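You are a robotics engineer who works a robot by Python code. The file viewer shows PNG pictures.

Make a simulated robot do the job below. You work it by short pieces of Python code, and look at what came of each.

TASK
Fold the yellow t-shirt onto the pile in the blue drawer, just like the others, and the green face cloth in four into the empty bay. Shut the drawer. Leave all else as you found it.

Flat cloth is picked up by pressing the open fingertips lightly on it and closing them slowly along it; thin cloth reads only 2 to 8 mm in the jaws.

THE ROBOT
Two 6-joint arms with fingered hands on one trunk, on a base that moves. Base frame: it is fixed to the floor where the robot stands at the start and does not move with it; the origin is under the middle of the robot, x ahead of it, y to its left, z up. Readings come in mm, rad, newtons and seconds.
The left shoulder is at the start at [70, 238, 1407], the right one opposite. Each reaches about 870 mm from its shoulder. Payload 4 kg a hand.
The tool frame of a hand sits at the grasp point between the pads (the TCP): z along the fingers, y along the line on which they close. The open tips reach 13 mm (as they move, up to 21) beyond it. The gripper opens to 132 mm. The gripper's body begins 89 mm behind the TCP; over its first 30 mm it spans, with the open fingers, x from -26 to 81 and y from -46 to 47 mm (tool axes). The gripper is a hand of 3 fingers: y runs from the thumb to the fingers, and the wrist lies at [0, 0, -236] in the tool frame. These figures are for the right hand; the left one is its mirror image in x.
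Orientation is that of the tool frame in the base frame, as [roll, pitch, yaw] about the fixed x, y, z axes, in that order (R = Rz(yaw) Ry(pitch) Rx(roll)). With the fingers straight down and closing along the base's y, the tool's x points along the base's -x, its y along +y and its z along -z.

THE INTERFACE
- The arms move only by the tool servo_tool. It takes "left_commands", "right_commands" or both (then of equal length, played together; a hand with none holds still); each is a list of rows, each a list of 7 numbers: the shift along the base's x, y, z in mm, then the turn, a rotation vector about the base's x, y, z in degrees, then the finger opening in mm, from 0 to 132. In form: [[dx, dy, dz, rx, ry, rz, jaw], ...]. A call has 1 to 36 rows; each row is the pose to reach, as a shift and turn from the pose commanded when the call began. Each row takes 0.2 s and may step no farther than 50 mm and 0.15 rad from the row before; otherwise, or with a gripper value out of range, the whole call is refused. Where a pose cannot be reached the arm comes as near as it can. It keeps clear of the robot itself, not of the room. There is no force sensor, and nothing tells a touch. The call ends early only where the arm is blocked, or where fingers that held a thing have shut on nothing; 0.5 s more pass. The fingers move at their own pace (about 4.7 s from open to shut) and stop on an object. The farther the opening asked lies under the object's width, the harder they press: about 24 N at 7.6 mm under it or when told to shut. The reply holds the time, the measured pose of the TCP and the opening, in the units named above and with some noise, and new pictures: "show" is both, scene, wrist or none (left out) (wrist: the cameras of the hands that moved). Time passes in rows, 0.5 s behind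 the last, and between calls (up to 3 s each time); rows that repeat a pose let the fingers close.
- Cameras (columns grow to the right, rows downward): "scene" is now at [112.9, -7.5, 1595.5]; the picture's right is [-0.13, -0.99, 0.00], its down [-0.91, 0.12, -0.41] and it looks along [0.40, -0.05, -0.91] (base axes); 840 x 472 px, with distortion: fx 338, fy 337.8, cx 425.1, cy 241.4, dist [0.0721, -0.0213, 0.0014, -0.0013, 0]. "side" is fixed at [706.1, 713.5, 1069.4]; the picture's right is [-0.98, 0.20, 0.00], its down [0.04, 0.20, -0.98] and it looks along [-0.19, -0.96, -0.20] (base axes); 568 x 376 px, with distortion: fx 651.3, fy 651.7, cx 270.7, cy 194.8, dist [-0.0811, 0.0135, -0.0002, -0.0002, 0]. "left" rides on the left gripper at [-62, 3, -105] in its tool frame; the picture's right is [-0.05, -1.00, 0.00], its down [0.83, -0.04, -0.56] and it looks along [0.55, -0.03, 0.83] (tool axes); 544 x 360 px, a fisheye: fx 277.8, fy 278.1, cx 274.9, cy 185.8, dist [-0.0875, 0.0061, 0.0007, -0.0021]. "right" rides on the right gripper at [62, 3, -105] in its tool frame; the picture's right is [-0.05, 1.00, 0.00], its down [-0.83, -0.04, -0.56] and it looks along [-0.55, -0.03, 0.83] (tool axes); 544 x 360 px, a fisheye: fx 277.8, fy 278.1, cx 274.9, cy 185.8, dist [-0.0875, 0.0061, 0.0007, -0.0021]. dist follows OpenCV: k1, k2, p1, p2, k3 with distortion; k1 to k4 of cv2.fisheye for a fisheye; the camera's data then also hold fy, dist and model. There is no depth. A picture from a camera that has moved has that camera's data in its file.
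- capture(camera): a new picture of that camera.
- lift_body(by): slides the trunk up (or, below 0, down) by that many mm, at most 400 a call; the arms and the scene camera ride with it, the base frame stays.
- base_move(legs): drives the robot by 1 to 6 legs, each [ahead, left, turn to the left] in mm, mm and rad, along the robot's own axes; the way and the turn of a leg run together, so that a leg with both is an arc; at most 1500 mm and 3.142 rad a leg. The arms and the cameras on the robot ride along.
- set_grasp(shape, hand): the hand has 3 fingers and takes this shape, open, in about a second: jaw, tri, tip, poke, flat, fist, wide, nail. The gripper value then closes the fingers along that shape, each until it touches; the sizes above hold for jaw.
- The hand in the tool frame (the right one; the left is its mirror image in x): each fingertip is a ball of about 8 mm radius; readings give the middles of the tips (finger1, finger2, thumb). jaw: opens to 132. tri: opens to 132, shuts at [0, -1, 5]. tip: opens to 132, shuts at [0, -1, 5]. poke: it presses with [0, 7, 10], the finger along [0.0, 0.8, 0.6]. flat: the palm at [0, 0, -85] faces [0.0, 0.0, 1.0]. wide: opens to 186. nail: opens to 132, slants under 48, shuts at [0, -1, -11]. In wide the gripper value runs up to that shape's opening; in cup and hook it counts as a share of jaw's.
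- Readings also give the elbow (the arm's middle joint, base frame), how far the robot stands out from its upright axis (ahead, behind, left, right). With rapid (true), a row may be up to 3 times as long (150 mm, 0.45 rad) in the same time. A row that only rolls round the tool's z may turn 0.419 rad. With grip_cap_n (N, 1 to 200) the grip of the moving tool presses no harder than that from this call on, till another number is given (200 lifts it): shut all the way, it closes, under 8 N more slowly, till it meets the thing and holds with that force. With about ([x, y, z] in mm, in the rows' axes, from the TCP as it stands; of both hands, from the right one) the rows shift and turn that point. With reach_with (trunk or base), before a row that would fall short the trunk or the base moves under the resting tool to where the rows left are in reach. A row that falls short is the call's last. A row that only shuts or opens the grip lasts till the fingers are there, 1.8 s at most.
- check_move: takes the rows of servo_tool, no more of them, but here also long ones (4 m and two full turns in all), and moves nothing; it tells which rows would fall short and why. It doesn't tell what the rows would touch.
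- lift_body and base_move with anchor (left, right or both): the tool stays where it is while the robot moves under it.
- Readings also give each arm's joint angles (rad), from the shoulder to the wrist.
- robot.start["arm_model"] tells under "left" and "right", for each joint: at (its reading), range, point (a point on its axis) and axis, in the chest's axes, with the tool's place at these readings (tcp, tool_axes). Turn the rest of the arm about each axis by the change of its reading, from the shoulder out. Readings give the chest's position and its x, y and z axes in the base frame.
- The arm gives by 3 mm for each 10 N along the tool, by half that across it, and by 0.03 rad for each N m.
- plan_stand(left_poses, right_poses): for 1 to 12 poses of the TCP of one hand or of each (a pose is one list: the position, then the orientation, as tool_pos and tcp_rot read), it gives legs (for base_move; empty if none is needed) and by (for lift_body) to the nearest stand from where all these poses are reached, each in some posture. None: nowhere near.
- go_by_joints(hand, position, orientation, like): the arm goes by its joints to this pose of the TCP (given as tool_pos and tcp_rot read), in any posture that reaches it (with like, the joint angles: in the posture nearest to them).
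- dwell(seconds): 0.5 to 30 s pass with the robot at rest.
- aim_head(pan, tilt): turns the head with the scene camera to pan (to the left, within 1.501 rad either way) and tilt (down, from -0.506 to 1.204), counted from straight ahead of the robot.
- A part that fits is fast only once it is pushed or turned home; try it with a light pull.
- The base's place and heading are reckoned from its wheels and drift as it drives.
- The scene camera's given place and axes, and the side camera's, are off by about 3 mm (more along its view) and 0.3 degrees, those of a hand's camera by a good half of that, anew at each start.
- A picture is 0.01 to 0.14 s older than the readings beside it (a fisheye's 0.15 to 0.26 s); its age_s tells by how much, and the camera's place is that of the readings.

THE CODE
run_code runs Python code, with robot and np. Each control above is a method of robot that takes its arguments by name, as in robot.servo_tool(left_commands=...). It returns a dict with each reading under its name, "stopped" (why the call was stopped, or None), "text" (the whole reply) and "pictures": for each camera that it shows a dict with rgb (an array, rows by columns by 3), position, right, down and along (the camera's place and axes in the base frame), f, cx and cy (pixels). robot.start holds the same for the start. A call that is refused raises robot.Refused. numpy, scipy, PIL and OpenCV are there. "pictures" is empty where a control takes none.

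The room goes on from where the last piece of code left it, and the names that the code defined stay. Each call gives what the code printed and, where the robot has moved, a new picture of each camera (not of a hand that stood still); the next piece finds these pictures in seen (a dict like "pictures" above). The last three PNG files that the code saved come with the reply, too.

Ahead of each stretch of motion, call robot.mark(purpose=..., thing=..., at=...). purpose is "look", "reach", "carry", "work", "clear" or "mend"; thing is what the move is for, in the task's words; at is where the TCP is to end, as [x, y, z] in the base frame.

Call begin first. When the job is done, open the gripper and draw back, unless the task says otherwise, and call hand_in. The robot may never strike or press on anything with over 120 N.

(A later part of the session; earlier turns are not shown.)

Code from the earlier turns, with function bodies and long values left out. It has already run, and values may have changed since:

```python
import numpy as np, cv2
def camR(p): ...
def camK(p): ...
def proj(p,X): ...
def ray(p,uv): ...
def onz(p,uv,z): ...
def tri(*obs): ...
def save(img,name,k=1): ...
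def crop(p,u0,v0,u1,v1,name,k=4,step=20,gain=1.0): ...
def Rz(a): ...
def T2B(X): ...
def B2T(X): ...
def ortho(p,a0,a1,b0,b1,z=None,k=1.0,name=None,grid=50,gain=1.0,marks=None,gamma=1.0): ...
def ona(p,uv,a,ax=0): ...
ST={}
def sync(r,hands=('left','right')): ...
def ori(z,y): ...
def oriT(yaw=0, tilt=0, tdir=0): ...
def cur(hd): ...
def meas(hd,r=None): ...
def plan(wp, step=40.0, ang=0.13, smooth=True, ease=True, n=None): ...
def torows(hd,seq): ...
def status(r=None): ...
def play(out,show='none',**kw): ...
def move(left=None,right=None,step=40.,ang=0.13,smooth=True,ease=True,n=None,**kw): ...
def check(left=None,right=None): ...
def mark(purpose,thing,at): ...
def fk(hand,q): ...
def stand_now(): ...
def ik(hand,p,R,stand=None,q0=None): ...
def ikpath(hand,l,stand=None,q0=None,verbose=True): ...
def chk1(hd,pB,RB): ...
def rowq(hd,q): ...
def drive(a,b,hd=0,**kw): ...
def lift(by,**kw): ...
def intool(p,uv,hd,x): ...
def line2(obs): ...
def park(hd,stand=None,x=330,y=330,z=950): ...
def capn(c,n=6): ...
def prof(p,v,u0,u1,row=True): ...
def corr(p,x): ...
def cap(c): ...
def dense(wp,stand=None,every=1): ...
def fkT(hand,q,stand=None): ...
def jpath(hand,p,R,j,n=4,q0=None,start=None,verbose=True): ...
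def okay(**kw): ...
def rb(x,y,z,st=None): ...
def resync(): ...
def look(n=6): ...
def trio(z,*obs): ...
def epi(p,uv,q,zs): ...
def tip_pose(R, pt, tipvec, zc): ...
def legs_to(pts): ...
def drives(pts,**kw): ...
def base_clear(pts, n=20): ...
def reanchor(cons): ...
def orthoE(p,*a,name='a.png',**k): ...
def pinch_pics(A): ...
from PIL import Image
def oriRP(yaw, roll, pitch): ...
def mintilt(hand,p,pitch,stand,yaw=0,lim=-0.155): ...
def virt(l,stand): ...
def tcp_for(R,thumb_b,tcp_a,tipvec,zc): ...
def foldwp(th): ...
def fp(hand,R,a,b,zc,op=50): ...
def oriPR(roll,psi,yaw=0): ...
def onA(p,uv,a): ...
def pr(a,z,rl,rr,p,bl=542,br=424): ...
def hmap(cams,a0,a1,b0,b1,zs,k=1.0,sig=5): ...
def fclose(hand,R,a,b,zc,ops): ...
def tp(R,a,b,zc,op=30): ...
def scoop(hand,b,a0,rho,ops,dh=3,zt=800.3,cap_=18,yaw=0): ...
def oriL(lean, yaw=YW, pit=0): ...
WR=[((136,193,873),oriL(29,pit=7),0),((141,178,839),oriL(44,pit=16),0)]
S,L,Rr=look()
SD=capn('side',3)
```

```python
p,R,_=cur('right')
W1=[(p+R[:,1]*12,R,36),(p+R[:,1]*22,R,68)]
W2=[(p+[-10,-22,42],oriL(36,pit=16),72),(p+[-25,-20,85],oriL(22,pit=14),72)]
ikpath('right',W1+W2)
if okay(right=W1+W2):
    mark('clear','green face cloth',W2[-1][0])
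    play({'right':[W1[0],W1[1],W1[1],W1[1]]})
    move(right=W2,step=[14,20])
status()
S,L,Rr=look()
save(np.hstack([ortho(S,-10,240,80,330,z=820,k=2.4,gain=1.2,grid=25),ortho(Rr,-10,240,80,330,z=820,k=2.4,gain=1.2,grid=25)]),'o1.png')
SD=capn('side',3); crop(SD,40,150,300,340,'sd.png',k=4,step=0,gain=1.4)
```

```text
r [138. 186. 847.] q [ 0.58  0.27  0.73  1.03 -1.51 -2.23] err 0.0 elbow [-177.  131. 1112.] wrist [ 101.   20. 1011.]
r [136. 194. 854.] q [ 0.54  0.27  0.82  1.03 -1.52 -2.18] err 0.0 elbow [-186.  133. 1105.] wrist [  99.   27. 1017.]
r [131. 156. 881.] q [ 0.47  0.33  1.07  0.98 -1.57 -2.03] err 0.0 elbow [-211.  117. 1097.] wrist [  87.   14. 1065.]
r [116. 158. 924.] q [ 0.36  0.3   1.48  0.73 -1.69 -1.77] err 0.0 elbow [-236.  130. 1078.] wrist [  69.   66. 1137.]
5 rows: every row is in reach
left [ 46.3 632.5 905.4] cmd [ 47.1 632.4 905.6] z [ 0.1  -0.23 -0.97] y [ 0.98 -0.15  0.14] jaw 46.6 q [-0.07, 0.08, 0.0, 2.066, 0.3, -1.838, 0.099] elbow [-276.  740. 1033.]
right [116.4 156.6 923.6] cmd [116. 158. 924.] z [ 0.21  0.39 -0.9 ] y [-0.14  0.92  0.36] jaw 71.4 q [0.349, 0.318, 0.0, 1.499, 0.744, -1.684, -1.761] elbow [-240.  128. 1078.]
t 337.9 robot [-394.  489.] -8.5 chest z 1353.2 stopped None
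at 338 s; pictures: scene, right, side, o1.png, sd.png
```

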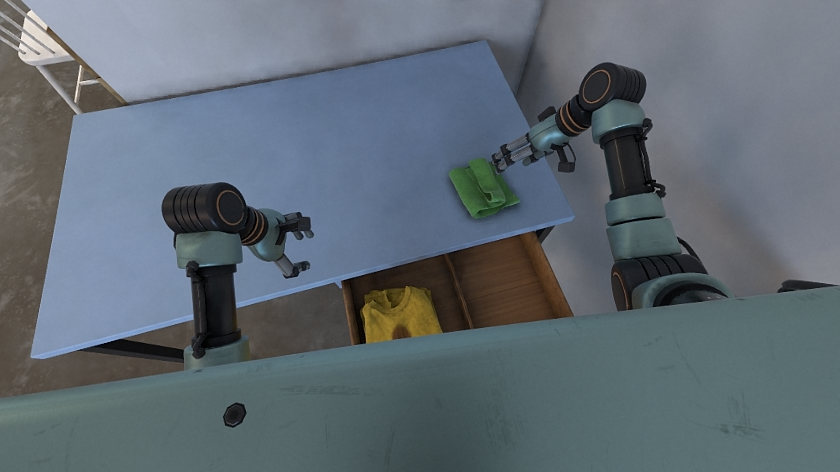

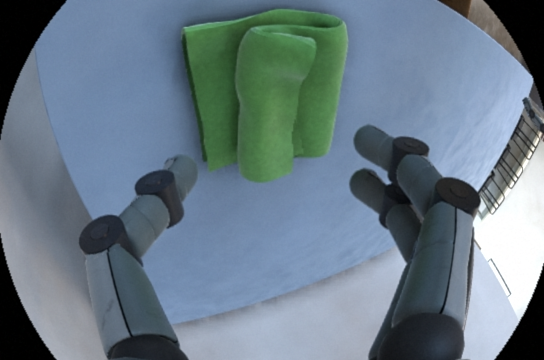

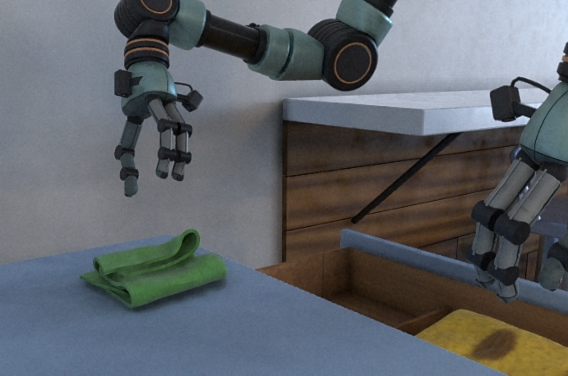

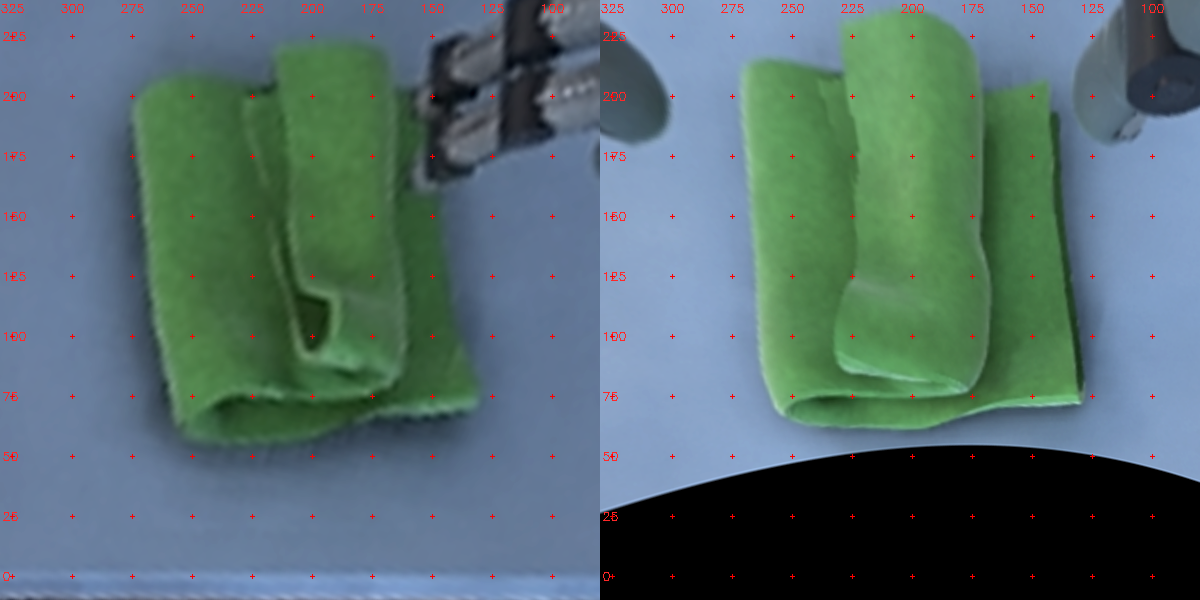

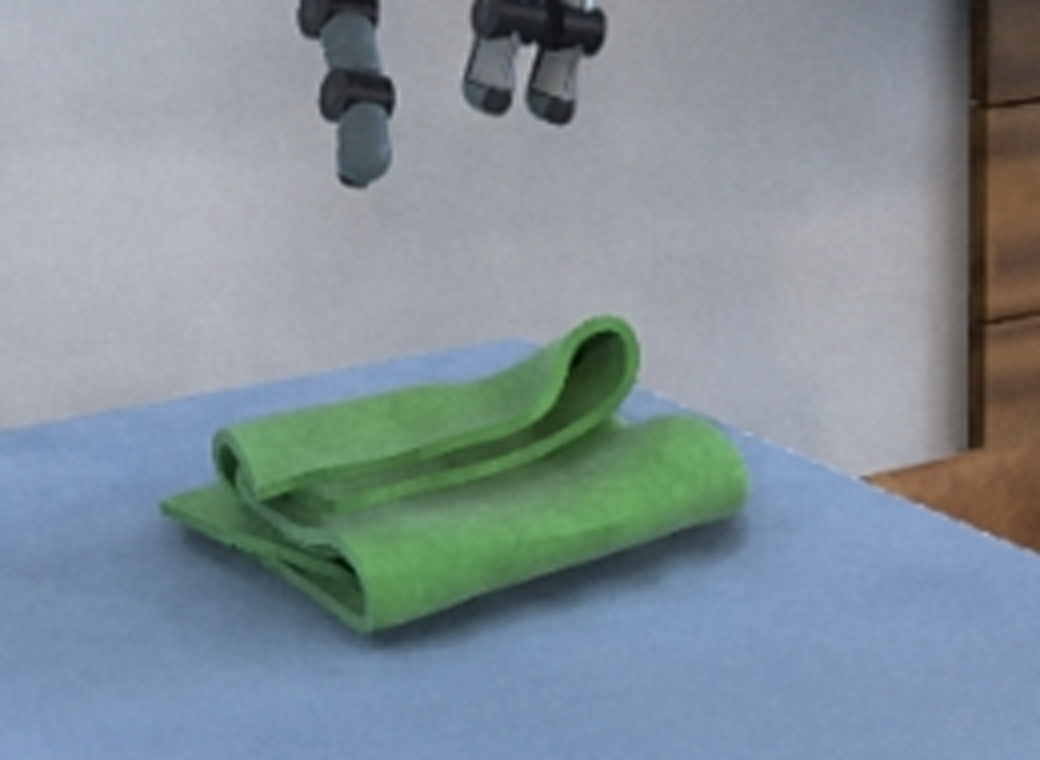

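```python
Z,Q=hmap((S,Rr),40,240,110,290,np.arange(800,875,1.5),sig=6)
print('      ',' '.join('%4d'%b for b in range(280,119,-10)))
for a in range(220,59,-10):
    print('%5d '%a,' '.join(('%4d'%Z[240-a,290-b] if Q[240-a,290-b]>0.5 else '   .') for b in range(280,119,-10)))
crop(Rr,160,0,370,200,'r.png',k=5,step=20,gain=1.2)
crop(S,435,145,535,230,'sc.png',k=9,step=10,gain=1.3)
```

```text
280  270  260  250  240  230  220  210  200  190  180  170  160  150  140  130  120
  220     .    .    .    .    .    .    .    .    .    .    .    .    .    .    .    .    .
  210     .    .    .  836  837    .    .  846  849  854  827  828    .    .    .    .    .
  200     .    .    .  837  848  840  836  834  851    .  827    .    .    .    .    .    .
  190   818  818  818    .  852  815  836  834    .    .  827  827    .  803  803    .    .
  180   818  818  818    .    .  816  834  834    .    .  827  827    .    .    .    .    .
  170   818  818  818    .    .  818  833  833  833    .  827  827  845    .    .    .    .
  160     .  807    .    .  858    .  834  834    .    .  827  827  845    .    .    .  831
  150     .    .    .  848  860  860  834  834    .    .  827  827  827    .  800  800  800
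  140     .    .    .    .  860  860  834  834    .    .  828  828  828    .  801  801  801
  130     .  818  818    .  806    .  834  834    .    .  828  828  828  845  801  801  801
  120   873    .  819    .    .    .    .    .  837    .    .  828  828  846    .  801  801
  110     .  819  819    .    .    .    .    .    .    .    .  828  828  848    .    .    .
  100   821  821  821  821    .    .    .    .    .    .    .  830  830    .    .    .  813
   90   821  821  821    .    .    .  843    .    .    .    .  831  831    .    .    .  812
   80   821  821  821    .  867  867  821    .  815  812    .  833  807  809  809    .    .
   70     .    .    .    .    .  819  821    .    .    .    .    .  807  807  809  812    .
   60     .    .    .    .    .    .    .    .    .    .    .  855  857    .    .    .    .
at 338 s; pictures: r.png, sc.png
```

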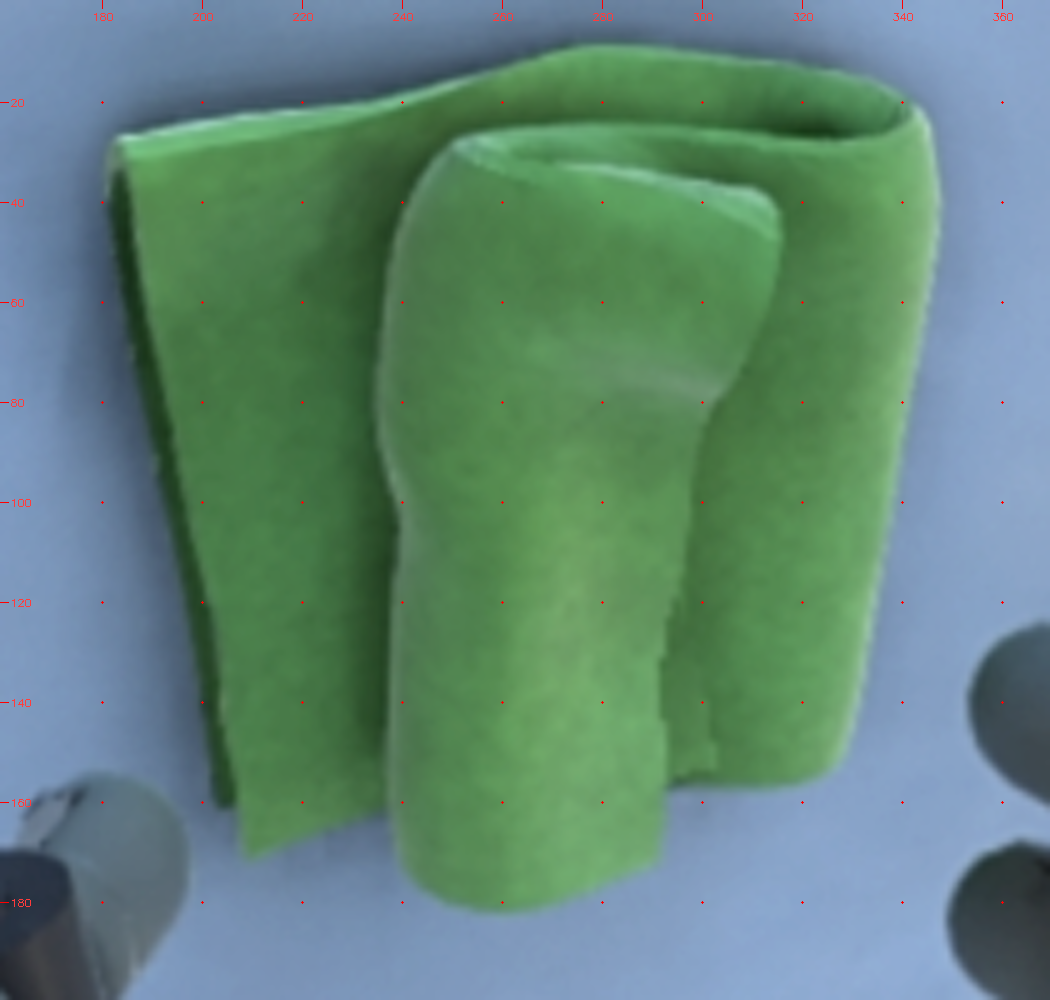

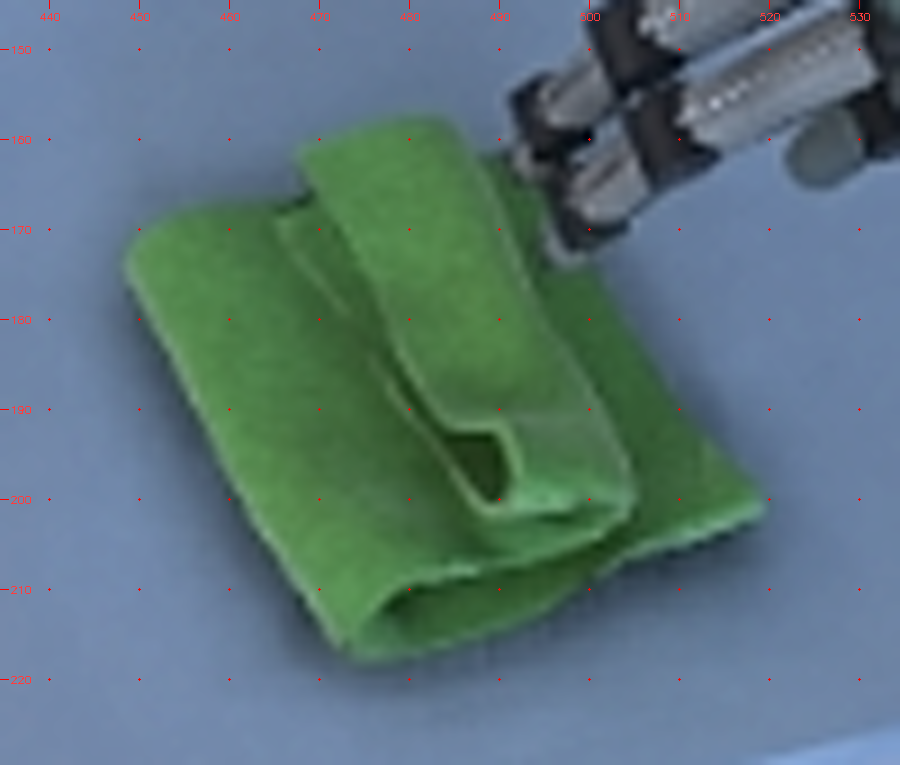

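```python
R0=oriL(0,pit=5)
def fq(a,b,zc,R=R0,op=84): return (tip_pose(R,(a,b),[0,op/2+8,5],zc),R,op)
W=[fq(122,246,850),fq(123,240,819),fq(124,213,820),fq(125,197,832),fq(126,179,846),fq(128,153,843),fq(130,132,830),fq(128,128,875)]
ikpath('right',W)
if okay(right=W):
    mark('work','green face cloth',W[-2][0])
    move(right=W,step=[28,13,11,11,12,13,13,20])
status()
S,L,Rr=look()
save(np.hstack([ortho(S,-10,240,50,300,z=820,k=2.4,gain=1.2,grid=25),ortho(Rr,-10,240,50,300,z=820,k=2.4,gain=1.2,grid=25)]),'o1.png')
SD=capn('side',3); crop(SD,20,150,280,340,'sd.png',k=4,step=0,gain=1.4)
```

```text
r [125. 196. 863.] q [ 0.38 -0.04  1.38 -0.02 -1.68 -1.77] err 0.0 elbow [-208.  237. 1068.] wrist [ 104.  195. 1098.]
r [126. 190. 832.] q [ 0.38 -0.03  1.28 -0.01 -1.58 -1.77] err 0.0 elbow [-209.  232. 1068.] wrist [ 105.  189. 1067.]
r [127. 163. 833.] q [ 0.4   0.03  1.25  0.05 -1.57 -1.79] err 0.0 elbow [-207.  213. 1071.] wrist [ 106.  162. 1068.]
r [128. 147. 845.] q [ 0.42  0.07  1.27  0.08 -1.6  -1.8 ] err 0.0 elbow [-205.  201. 1074.] wrist [ 107.  146. 1080.]
r [129. 129. 859.] q [ 0.43  0.11  1.28  0.12 -1.63 -1.81] err 0.0 elbow [-203.  187. 1077.] wrist [ 108.  128. 1094.]
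r [131. 103. 856.] q [ 0.46  0.16  1.23  0.17 -1.61 -1.83] err 0.0 elbow [-199.  170. 1083.] wrist [ 110.  102. 1091.]
r [133.  82. 843.] q [ 0.48  0.2   1.14  0.2  -1.55 -1.86] err 0.0 elbow [-195.  158. 1090.] wrist [ 112.   81. 1078.]
r [131.  78. 888.] q [ 0.48  0.22  1.27  0.22 -1.68 -1.84] err 0.0 elbow [-197.  150. 1091.] wrist [ 110.   77. 1123.]
10 rows: every row is in reach
left [ 46.1 632.3 905.4] cmd [ 47.1 632.4 905.6] z [ 0.1  -0.23 -0.97] y [ 0.98 -0.15  0.14] jaw 46.6 q [-0.072, 0.08, 0.0, 2.068, 0.3, -1.838, 0.099] elbow [-276.  740. 1033.]
right [130.6  77.2 888. ] cmd [130.6  78.1 888. ] z [ 0.09  0.01 -1.  ] y [-0.06  1.    0.  ] jaw 84.0 q [0.473, 0.232, 0.0, 1.295, 0.237, -1.686, -1.838] elbow [-200.  148. 1090.]
t 342.0 robot [-394.  489.] -8.5 chest z 1353.2 stopped None
at 342 s; pictures: scene, right, side, o1.png, sd.png
```

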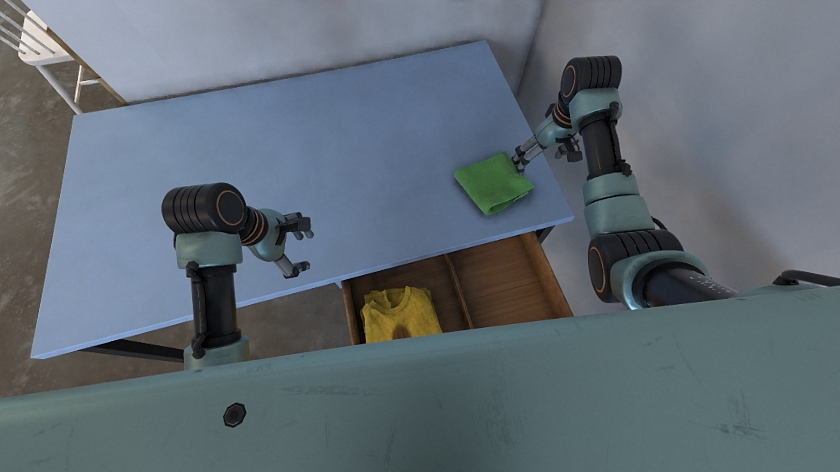

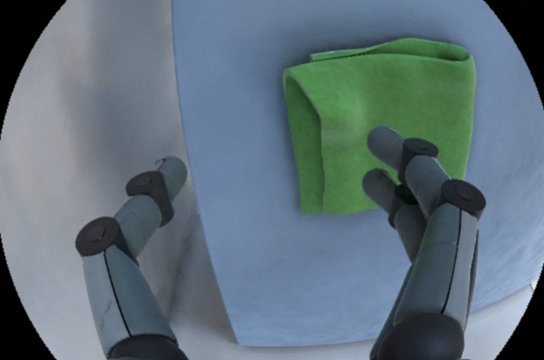

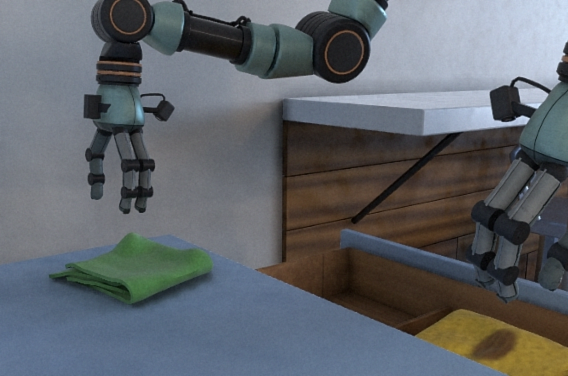

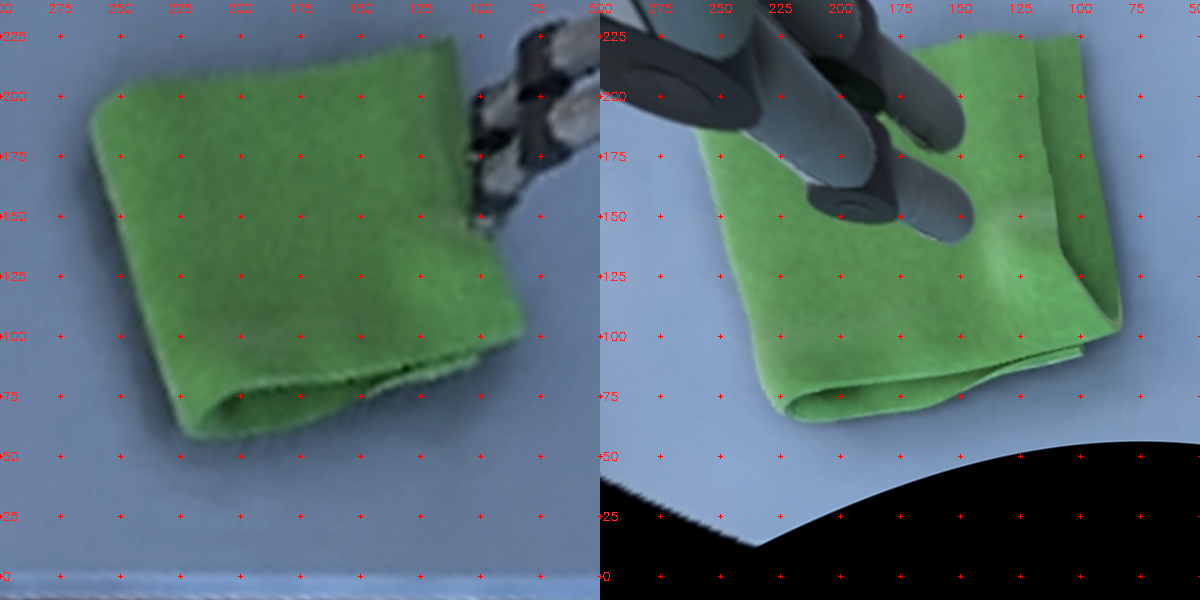

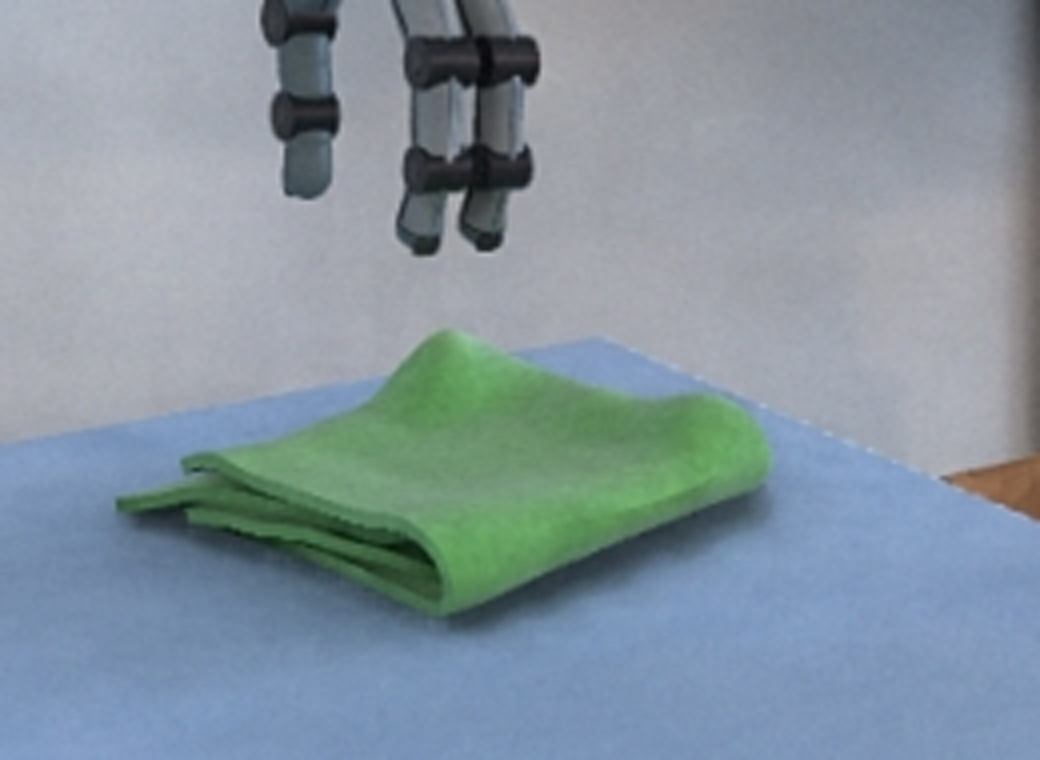

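```python
import inspect
status()
S,L,Rr=look()
sd=capn('side',3)
save(S['rgb'],'s.png') if False else None
```

```text
left [ 46.1 632.3 905.4] cmd [ 47.1 632.4 905.6] z [ 0.1  -0.23 -0.97] y [ 0.98 -0.15  0.14] jaw 46.6 q [-0.072, 0.08, 0.0, 2.068, 0.3, -1.838, 0.099] elbow [-276.  740. 1033.]
right [130.6  77.2 888. ] cmd [130.6  78.1 888. ] z [ 0.09  0.01 -1.  ] y [-0.06  1.    0.  ] jaw 84.0 q [0.473, 0.232, 0.0, 1.295, 0.237, -1.686, -1.838] elbow [-200.  148. 1090.]
t 342.0 robot [-394.  489.] -8.5 chest z 1353.2 stopped None
at 342 s; pictures: none, as the robot has not moved
```

```python
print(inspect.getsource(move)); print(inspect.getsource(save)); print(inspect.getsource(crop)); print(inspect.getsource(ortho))
from PIL import Image
Image.fromarray(S['rgb'].astype(np.uint8)).resize((1680,944),Image.LANCZOS).save('s.png')
Image.fromarray(sd['rgb'].astype(np.uint8)).resize((1704,1128),Image.LANCZOS).save('sd.png')
Image.fromarray(Rr['rgb'].astype(np.uint8)).resize((1088,720),Image.LANCZOS).save('r.png')
```

```text
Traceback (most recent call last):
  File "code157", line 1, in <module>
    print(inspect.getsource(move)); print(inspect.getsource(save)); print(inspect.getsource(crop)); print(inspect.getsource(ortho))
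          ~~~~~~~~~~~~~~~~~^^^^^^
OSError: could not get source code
at 342 s; pictures: none, as the robot has not moved
```

```python
from PIL import Image
Image.fromarray(S['rgb'].astype(np.uint8)).resize((1680,944),Image.LANCZOS).save('s.png')
Image.fromarray(sd['rgb'].astype(np.uint8)).resize((1704,1128),Image.LANCZOS).save('sd.png')
Image.fromarray(Rr['rgb'].astype(np.uint8)).resize((1088,720),Image.LANCZOS).save('r.png')
import subprocess
print(subprocess.run("grep -n -A32 '^def move' /workdir/lib*.py | head -120",shell=True,capture_output=True,text=True).stdout)
```

```text
/workdir/lib3.py:70:def move(left=None,right=None,step=40.,ang=0.13,smooth=True,ease=True,n=None,**kw):
/workdir/lib3.py-71-    wp={k:v for k,v in (('left',left),('right',right)) if v is not None}
/workdir/lib3.py-72-    return play(plan(wp,step,ang,smooth,ease,n),**kw)
/workdir/lib3.py-73-def check(left=None,right=None):
/workdir/lib3.py-74-    wp={k:v for k,v in (('left',left),('right',right)) if v is not None}; args={}
/workdir/lib3.py-75-    for hd,l in wp.items():
/workdir/lib3.py-76-        w=[cur(hd)]
/workdir/lib3.py-77-        for p,R,j in l: w.append((w[-1][0] if p is None else np.array(p,float), w[-1][1] if R is None else R, w[-1][2] if j is None else j))
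/workdir/lib3.py-78-        args[hd+'_commands']=torows(hd,w[1:])
/workdir/lib3.py-79-    r=robot.check_move(**args); print(r['text']); return r
/workdir/lib3.py-80-def mark(purpose,thing,at): robot.mark(purpose=purpose,thing=thing,at=[float(x) for x in T2B(at).round()])
/workdir/lib3.py-81-def cap(c): return robot.capture(camera=c)['pictures'][c]
at 342 s; pictures: s.png, sd.png, r.png
```

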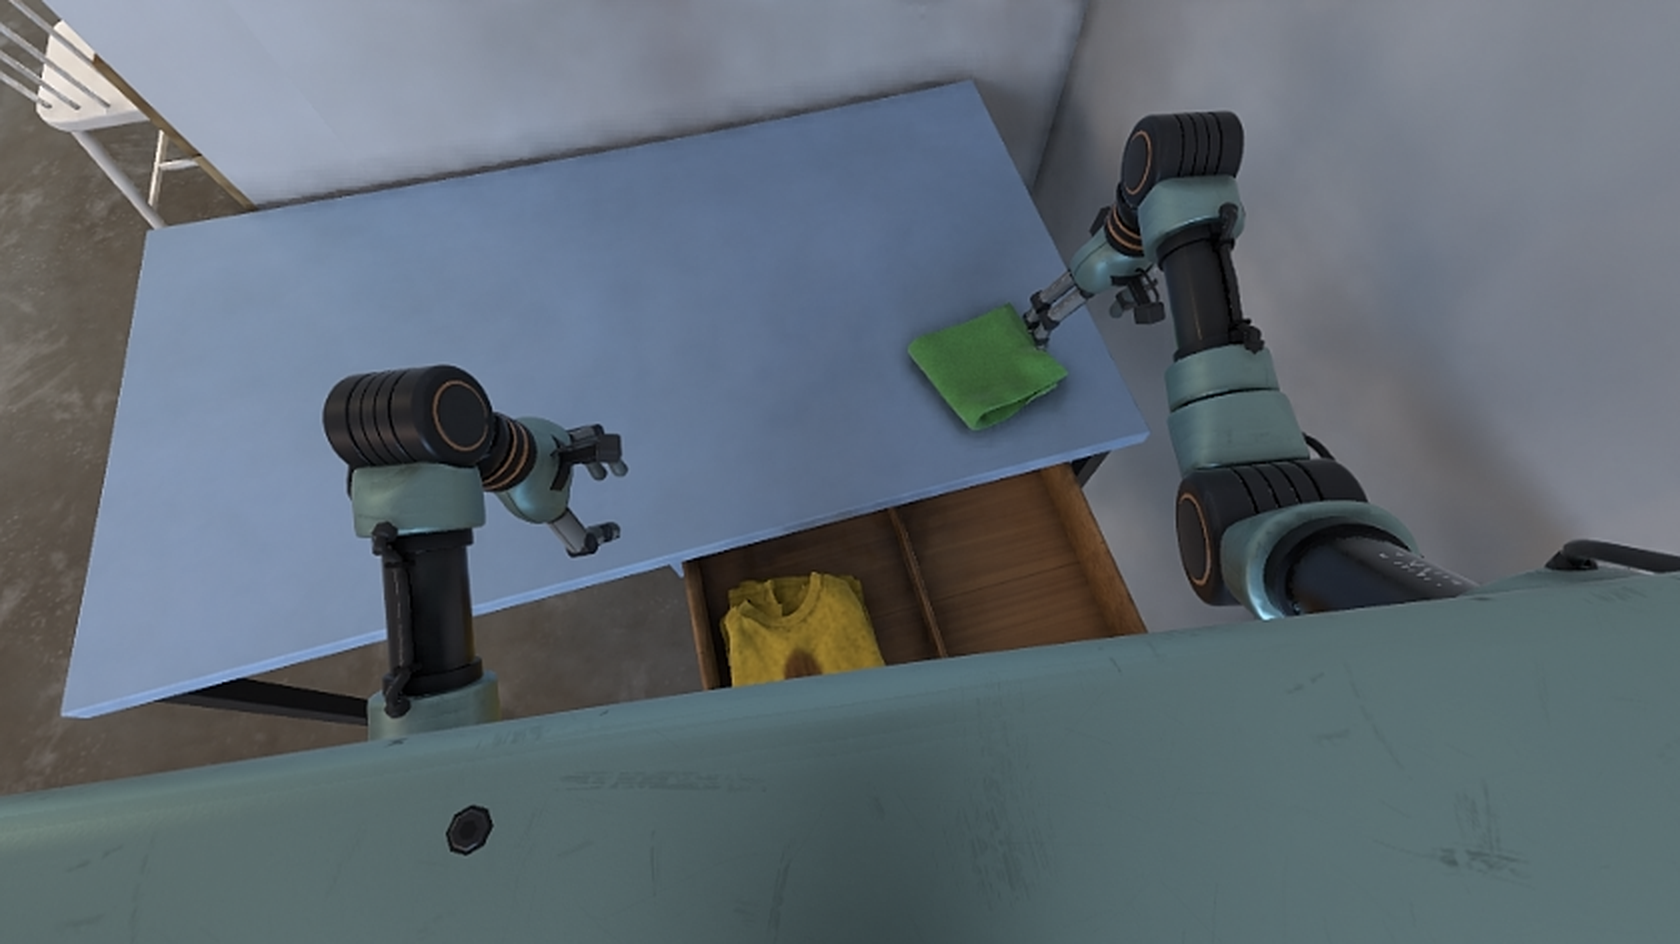

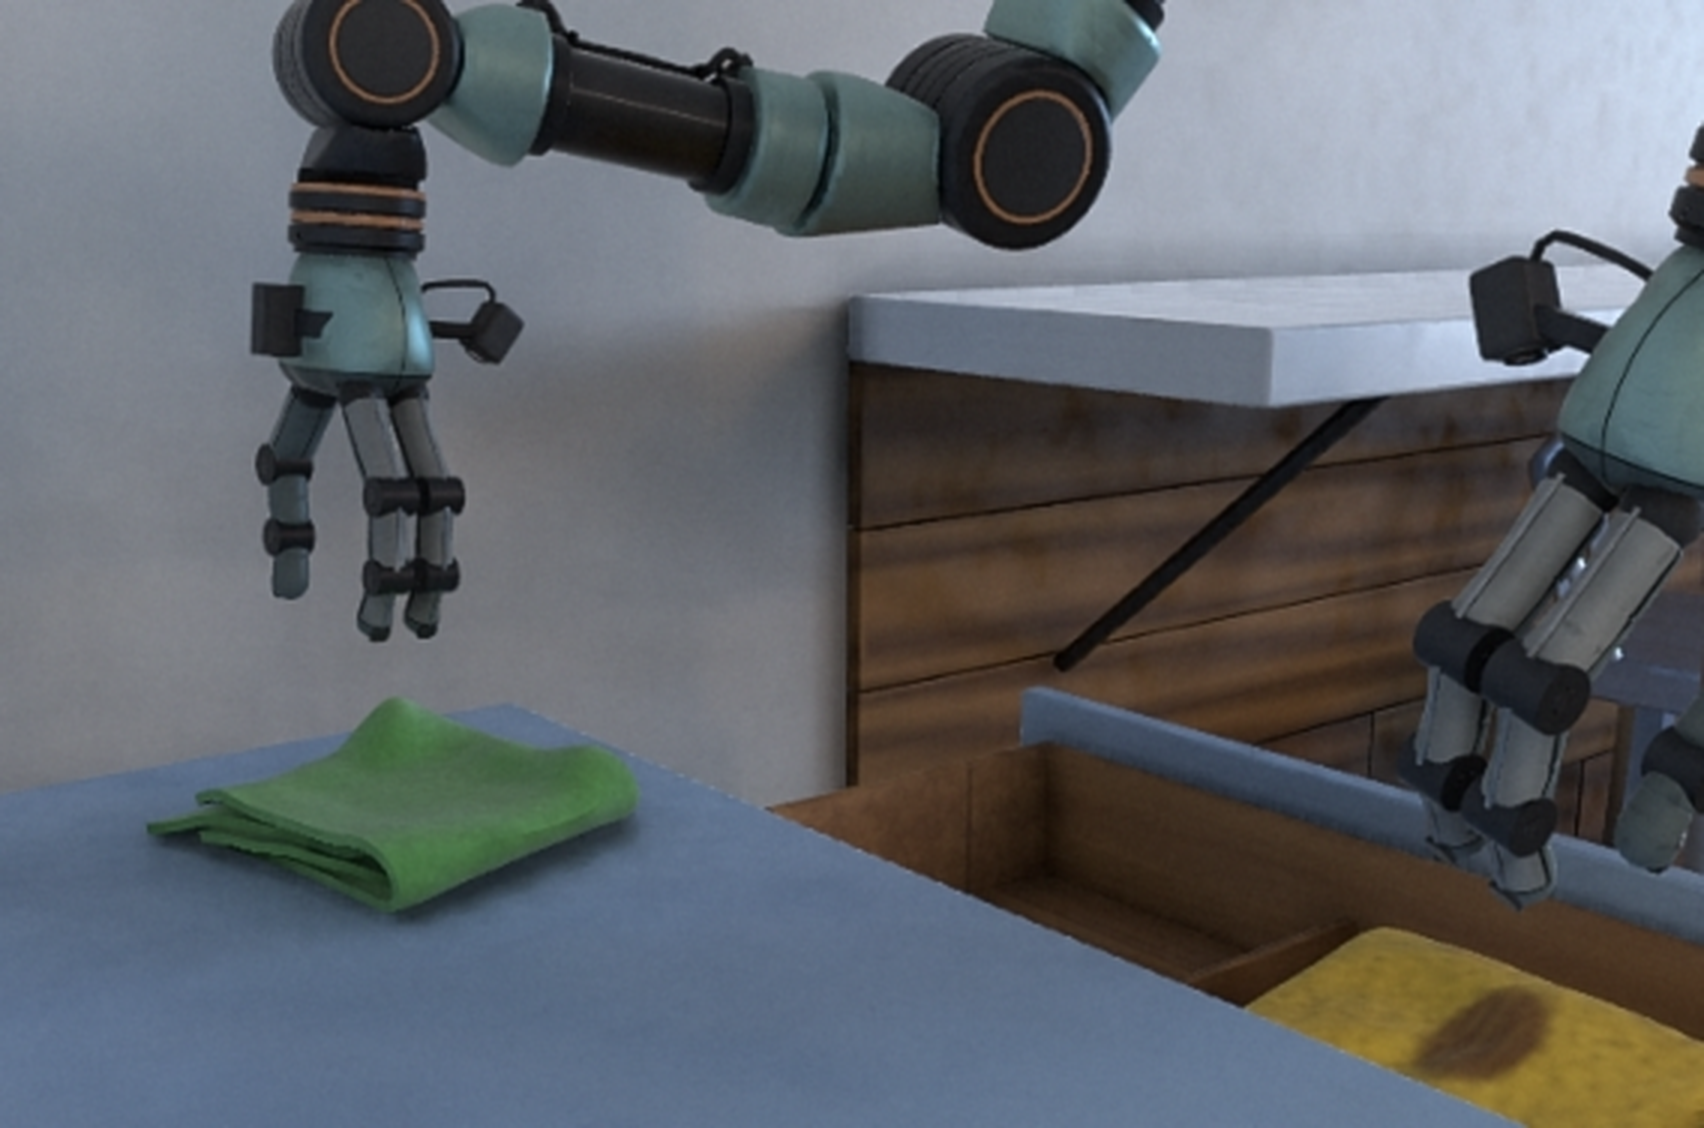

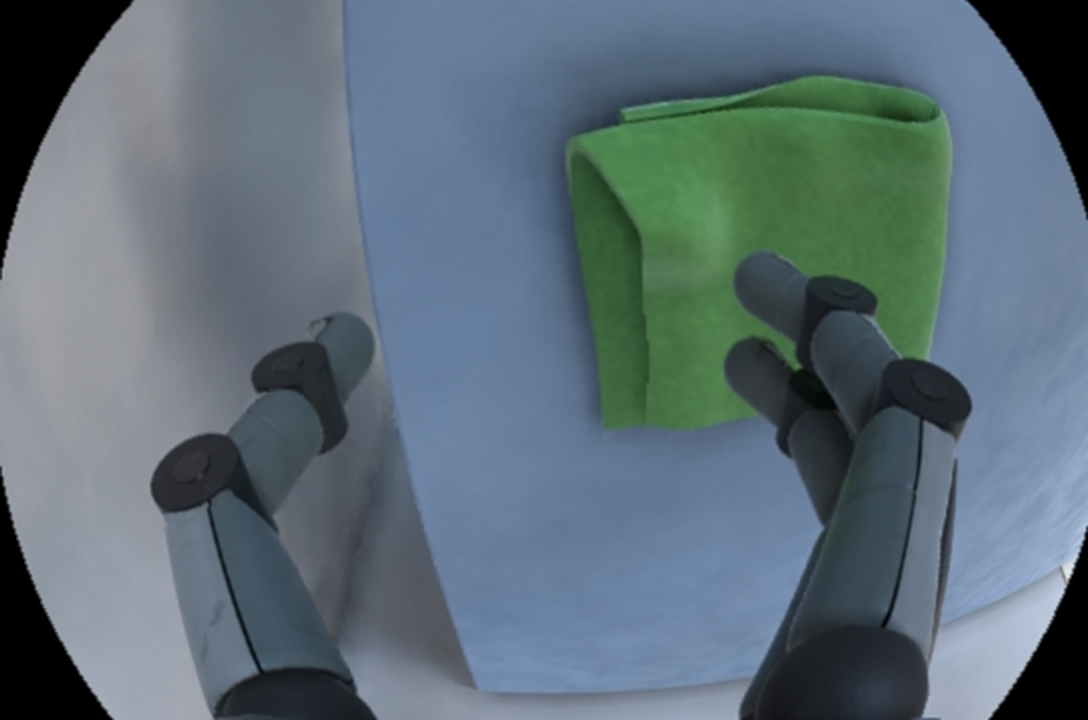

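```python
ortho(S,0,300,20,320,z=820,k=3,name='o1.png',gain=1.3)
ortho(Rr,0,300,20,320,z=820,k=3,name='o2.png',gain=1.2)
print(subprocess.run("grep -n -A6 '^def oriL' /workdir/lib*.py; grep -n -A16 '^def ikpath' /workdir/lib*.py; grep -n -A8 '^def virt' /workdir/lib*.py; grep -n -A10 '^def drive' /workdir/lib*.py;grep -n -A10 '^def okay' /workdir/lib*.py; grep -n '^def ' /workdir/lib*.py | cut -d: -f3- | cut -c1-90",shell=True,capture_output=True,text=True).stdout)
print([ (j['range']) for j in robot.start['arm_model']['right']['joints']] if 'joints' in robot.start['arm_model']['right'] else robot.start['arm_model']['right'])
```

```text
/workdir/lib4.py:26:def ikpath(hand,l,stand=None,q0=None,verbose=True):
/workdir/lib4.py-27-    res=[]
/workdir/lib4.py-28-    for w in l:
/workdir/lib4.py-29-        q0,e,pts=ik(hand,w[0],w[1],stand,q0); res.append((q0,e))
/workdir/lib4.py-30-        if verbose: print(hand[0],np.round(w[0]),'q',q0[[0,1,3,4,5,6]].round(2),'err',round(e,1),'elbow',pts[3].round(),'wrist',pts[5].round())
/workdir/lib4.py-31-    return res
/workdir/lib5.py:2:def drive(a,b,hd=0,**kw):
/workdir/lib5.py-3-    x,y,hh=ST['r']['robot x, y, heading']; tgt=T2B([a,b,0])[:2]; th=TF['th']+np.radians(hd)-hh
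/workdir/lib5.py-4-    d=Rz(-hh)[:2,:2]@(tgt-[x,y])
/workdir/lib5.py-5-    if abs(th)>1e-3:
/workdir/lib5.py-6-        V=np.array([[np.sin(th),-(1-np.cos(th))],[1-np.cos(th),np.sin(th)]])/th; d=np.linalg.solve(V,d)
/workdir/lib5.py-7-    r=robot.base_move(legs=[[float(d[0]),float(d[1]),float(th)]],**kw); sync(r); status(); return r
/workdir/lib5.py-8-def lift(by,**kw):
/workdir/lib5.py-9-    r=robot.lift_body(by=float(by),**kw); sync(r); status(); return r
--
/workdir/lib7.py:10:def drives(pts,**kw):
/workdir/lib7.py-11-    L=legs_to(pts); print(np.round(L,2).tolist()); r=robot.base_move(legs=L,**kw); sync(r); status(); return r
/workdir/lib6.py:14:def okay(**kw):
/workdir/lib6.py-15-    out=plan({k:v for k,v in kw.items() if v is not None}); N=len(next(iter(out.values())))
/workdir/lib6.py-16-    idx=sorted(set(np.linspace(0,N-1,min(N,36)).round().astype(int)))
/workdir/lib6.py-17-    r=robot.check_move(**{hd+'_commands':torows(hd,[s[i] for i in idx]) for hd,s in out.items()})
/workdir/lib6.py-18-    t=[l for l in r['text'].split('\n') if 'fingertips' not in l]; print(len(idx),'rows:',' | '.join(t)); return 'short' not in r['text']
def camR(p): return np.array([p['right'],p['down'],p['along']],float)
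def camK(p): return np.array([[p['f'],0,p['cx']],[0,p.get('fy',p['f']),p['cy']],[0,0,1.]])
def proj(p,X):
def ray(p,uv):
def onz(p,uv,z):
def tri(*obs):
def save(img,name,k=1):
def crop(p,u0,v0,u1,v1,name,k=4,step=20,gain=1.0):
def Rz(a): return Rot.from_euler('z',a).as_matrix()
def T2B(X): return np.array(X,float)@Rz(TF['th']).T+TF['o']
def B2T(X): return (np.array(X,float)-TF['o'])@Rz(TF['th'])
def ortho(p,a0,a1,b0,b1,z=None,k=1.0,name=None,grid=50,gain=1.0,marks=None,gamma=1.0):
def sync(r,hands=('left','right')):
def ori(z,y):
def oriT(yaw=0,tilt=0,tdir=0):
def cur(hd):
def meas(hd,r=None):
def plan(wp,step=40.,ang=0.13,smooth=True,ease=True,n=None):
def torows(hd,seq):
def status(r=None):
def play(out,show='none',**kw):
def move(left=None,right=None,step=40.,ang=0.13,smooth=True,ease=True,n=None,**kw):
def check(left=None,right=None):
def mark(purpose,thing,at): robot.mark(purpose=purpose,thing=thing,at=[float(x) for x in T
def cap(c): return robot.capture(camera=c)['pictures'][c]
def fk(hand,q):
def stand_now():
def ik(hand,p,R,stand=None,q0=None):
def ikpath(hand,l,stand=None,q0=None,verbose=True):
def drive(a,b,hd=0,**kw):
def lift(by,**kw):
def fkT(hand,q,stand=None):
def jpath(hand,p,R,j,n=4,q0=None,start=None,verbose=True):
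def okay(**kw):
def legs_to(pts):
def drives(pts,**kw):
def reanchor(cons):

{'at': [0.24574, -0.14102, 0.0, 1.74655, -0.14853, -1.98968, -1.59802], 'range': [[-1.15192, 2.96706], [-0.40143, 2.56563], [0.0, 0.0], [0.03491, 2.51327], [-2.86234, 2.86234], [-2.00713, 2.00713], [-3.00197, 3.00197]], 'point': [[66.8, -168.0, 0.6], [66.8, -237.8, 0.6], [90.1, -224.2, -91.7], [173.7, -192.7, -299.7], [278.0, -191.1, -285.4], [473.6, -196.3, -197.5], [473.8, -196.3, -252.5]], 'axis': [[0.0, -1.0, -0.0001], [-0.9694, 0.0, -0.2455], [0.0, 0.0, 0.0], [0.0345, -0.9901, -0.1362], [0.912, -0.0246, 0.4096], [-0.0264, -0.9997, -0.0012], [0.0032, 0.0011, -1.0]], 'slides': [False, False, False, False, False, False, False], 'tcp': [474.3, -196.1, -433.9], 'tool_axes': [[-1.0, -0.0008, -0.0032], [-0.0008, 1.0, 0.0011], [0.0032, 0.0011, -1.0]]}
at 342 s; pictures: o1.png, o2.png
```

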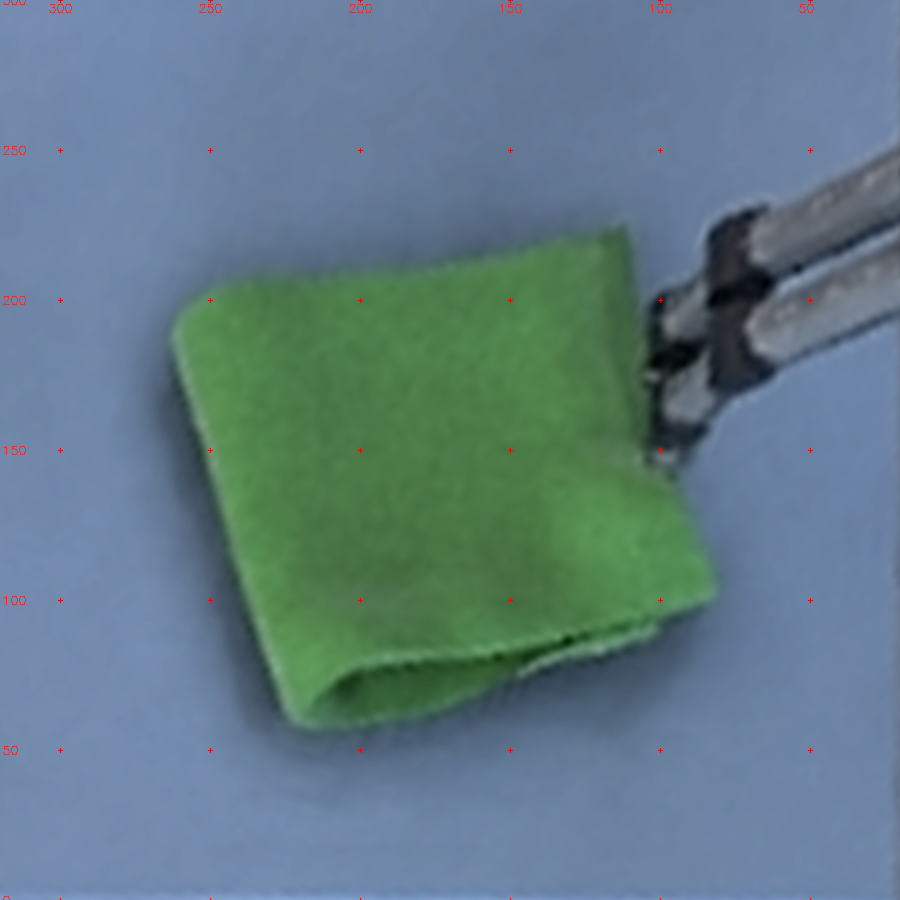

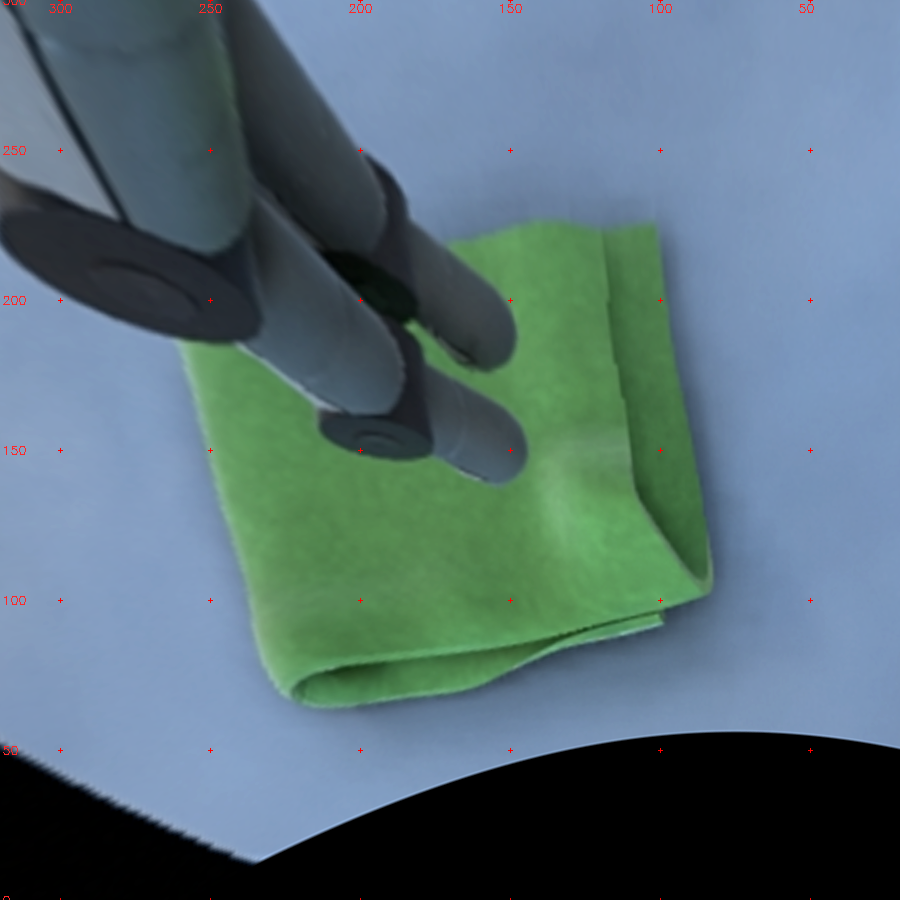

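```python
def oriB(yaw,lean):
    # closing line along yaw (fingers on that side), tips lean toward the thumb side by lean
    return oriPR(0,-lean,yaw)
R=oriB(107,20); print(R.round(2), cur('right')[1].round(2))
def clampB(E,yaw,ops,s_th,dh,zt,cap_=25):
    # E: point of the fold's edge; s_th: thumb place (along the closing line from the edge) for each opening; fingers on the surface zt
    u=Rz(np.radians(yaw))[:2,0]; out=[]
    for op,s in zip(ops,s_th):
        d=op/2+8; lean=min(cap_,np.degrees(np.arcsin(min(1,dh/(2*d)))))
        R=oriB(yaw,lean); pt=np.array(E,float)+u*s
        out.append((tip_pose(R,pt,[0,-d-0.5,4],zt+dh),R,op))
    return out
ops=[42,37,32,27,22,17,12,6,0]
rows=clampB((127,242),107,ops,np.linspace(-40,-33,len(ops)),13,800.5)
for p,R,j in rows:
    d=j/2+8
    print(j,p.round(1),'finger',(p+R@[0,d,5]).round(1),'thumb',(p+R@[0,-d-.5,4]).round(1))
st=(-400,560,0,1353)
ikpath('right',[rows[0],rows[-1],(rows[-1][0]+[10,-50,150],oriB(90,20),0)],stand=st);
for st in [(-570,560,0,1280),(-540,560,0,1300),(-500,560,0,1353)]:
    print(st)
    ikpath('right',[((-200,210,930),oriB(0,20),0),((-210,210,790),oriB(0,20),0),((-145,210,670),oriB(0,20),0),((-130,210,670),oriB(0,13),42),((-140,210,800),oriB(0,5),42)],stand=st)
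```

```text
[[-0.96 -0.27  0.1 ]
 [-0.29  0.9  -0.33]
 [ 0.   -0.34 -0.94]] [[-0.99 -0.06  0.09]
 [-0.06  1.    0.01]
 [-0.09  0.   -1.  ]]
42 [130.  232.1 818.8] finger [122.1 258.1 807.4] thumb [138.7 203.7 821.5]
37 [130.5 230.6 818.8] finger [123.3 253.9 807.4] thumb [138.4 204.6 821.5]
32 [131.  229.  818.7] finger [124.6 249.8 807.4] thumb [138.2 205.4 821.5]
27 [131.4 227.5 818.7] finger [125.9 245.6 807.4] thumb [137.9 206.3 821.5]
22 [131.9 225.9 818.6] finger [127.2 241.4 807.4] thumb [137.7 207.1 821.5]
17 [132.4 224.4 818.5] finger [128.5 237.  807.4] thumb [137.4 207.9 821.5]
12 [132.8 223.  819. ] finger [129.7 233.1 808.5] thumb [137.2 208.8 821.5]
6 [133.4 221.2 820.3] finger [131.1 228.7 811.1] thumb [136.9 209.6 821.5]
0 [133.9 219.4 821.5] finger [132.4 224.3 813.6] thumb [136.6 210.4 821.5]
r [130. 232. 819.] q [ 0.33  0.09  1.3  -0.13 -1.56 -1.9 ] err 0.0 elbow [-202.  293. 1061.] wrist [ 115.  283. 1049.]
r [134. 219. 822.] q [ 0.29  0.02  1.31 -0.4  -1.47 -1.86] err 0.0 elbow [-211.  317. 1056.] wrist [ 105.  315. 1036.]
r [144. 169. 972.] q [ 0.5   0.19  1.49 -0.19 -1.96 -1.74] err 0.0 elbow [-156.  261. 1092.] wrist [ 144.  250. 1194.]
(-570, 560, 0, 1280)
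r [-200  210  930] q [ 0.02  0.87  2.05  1.13 -2.01  0.47] err 47.6 elbow [-468.   78. 1074.] wrist [-176.  168. 1158.]
r [-210  210  790] q [ 0.04  0.41  1.69  0.46 -2.01  0.07] err 16.8 elbow [-461.  196.  988.] wrist [-145.  199. 1009.]
r [-145  210  670] q [ 0.38  0.21  0.92  0.16 -1.66 -0.13] err 0.0 elbow [-358.  255. 1001.] wrist [-64. 210. 892.]
r [-130  210  670] q [ 0.32  0.22  1.04  0.19 -1.59 -0.11] err 0.0 elbow [-377.  251.  993.] wrist [-77. 210. 900.]
r [-140  210  800] q [ 0.13  0.36  1.68  0.37 -1.9   0.04] err 0.0 elbow [-433.  208.  988.] wrist [-119.  210. 1036.]
(-540, 560, 0, 1300)
r [-200  210  930] q [-0.06  0.86  2.08  1.1  -2.01  0.48] err 35.9 elbow [-455.   79. 1090.] wrist [-161.  177. 1158.]
r [-210  210  790] q [-0.03  0.39  1.72  0.43 -2.01  0.07] err 5.8 elbow [-451.  200. 1004.] wrist [-135.  206. 1011.]
r [-145  210  670] q [ 0.29  0.22  0.98  0.17 -1.63 -0.12] err 0.0 elbow [-356.  253. 1009.] wrist [-64. 210. 892.]
r [-130  210  670] q [ 0.22  0.23  1.09  0.21 -1.56 -0.11] err 0.0 elbow [-374.  249. 1003.] wrist [-77. 210. 900.]
r [-140  210  800] q [ 0.03  0.39  1.74  0.4  -1.84  0.07] err 0.0 elbow [-435.  201. 1005.] wrist [-119.  210. 1036.]
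(-500, 560, 0, 1353)
r [-200  210  930] q [-0.18  0.74  2.07  0.9  -2.01  0.4 ] err 20.5 elbow [-445.  106. 1115.] wrist [-142.  190. 1156.]
r [-210  210  790] q [-0.14  0.36  1.67  0.37 -1.88  0.04] err 0.0 elbow [-443.  209. 1052.] wrist [-129.  210. 1012.]
r [-145  210  670] q [ 0.23  0.21  0.87  0.17 -1.47 -0.13] err 0.0 elbow [-332.  256. 1055.] wrist [-64. 210. 892.]
r [-130  210  670] q [ 0.16  0.22  1.    0.21 -1.4  -0.12] err 0.0 elbow [-353.  253. 1050.] wrist [-77. 210. 900.]
r [-140  210  800] q [-0.11  0.38  1.72  0.38 -1.69  0.05] err 0.0 elbow [-436.  204. 1054.] wrist [-119.  210. 1036.]
at 342 s; pictures: none, as the robot has not moved
```

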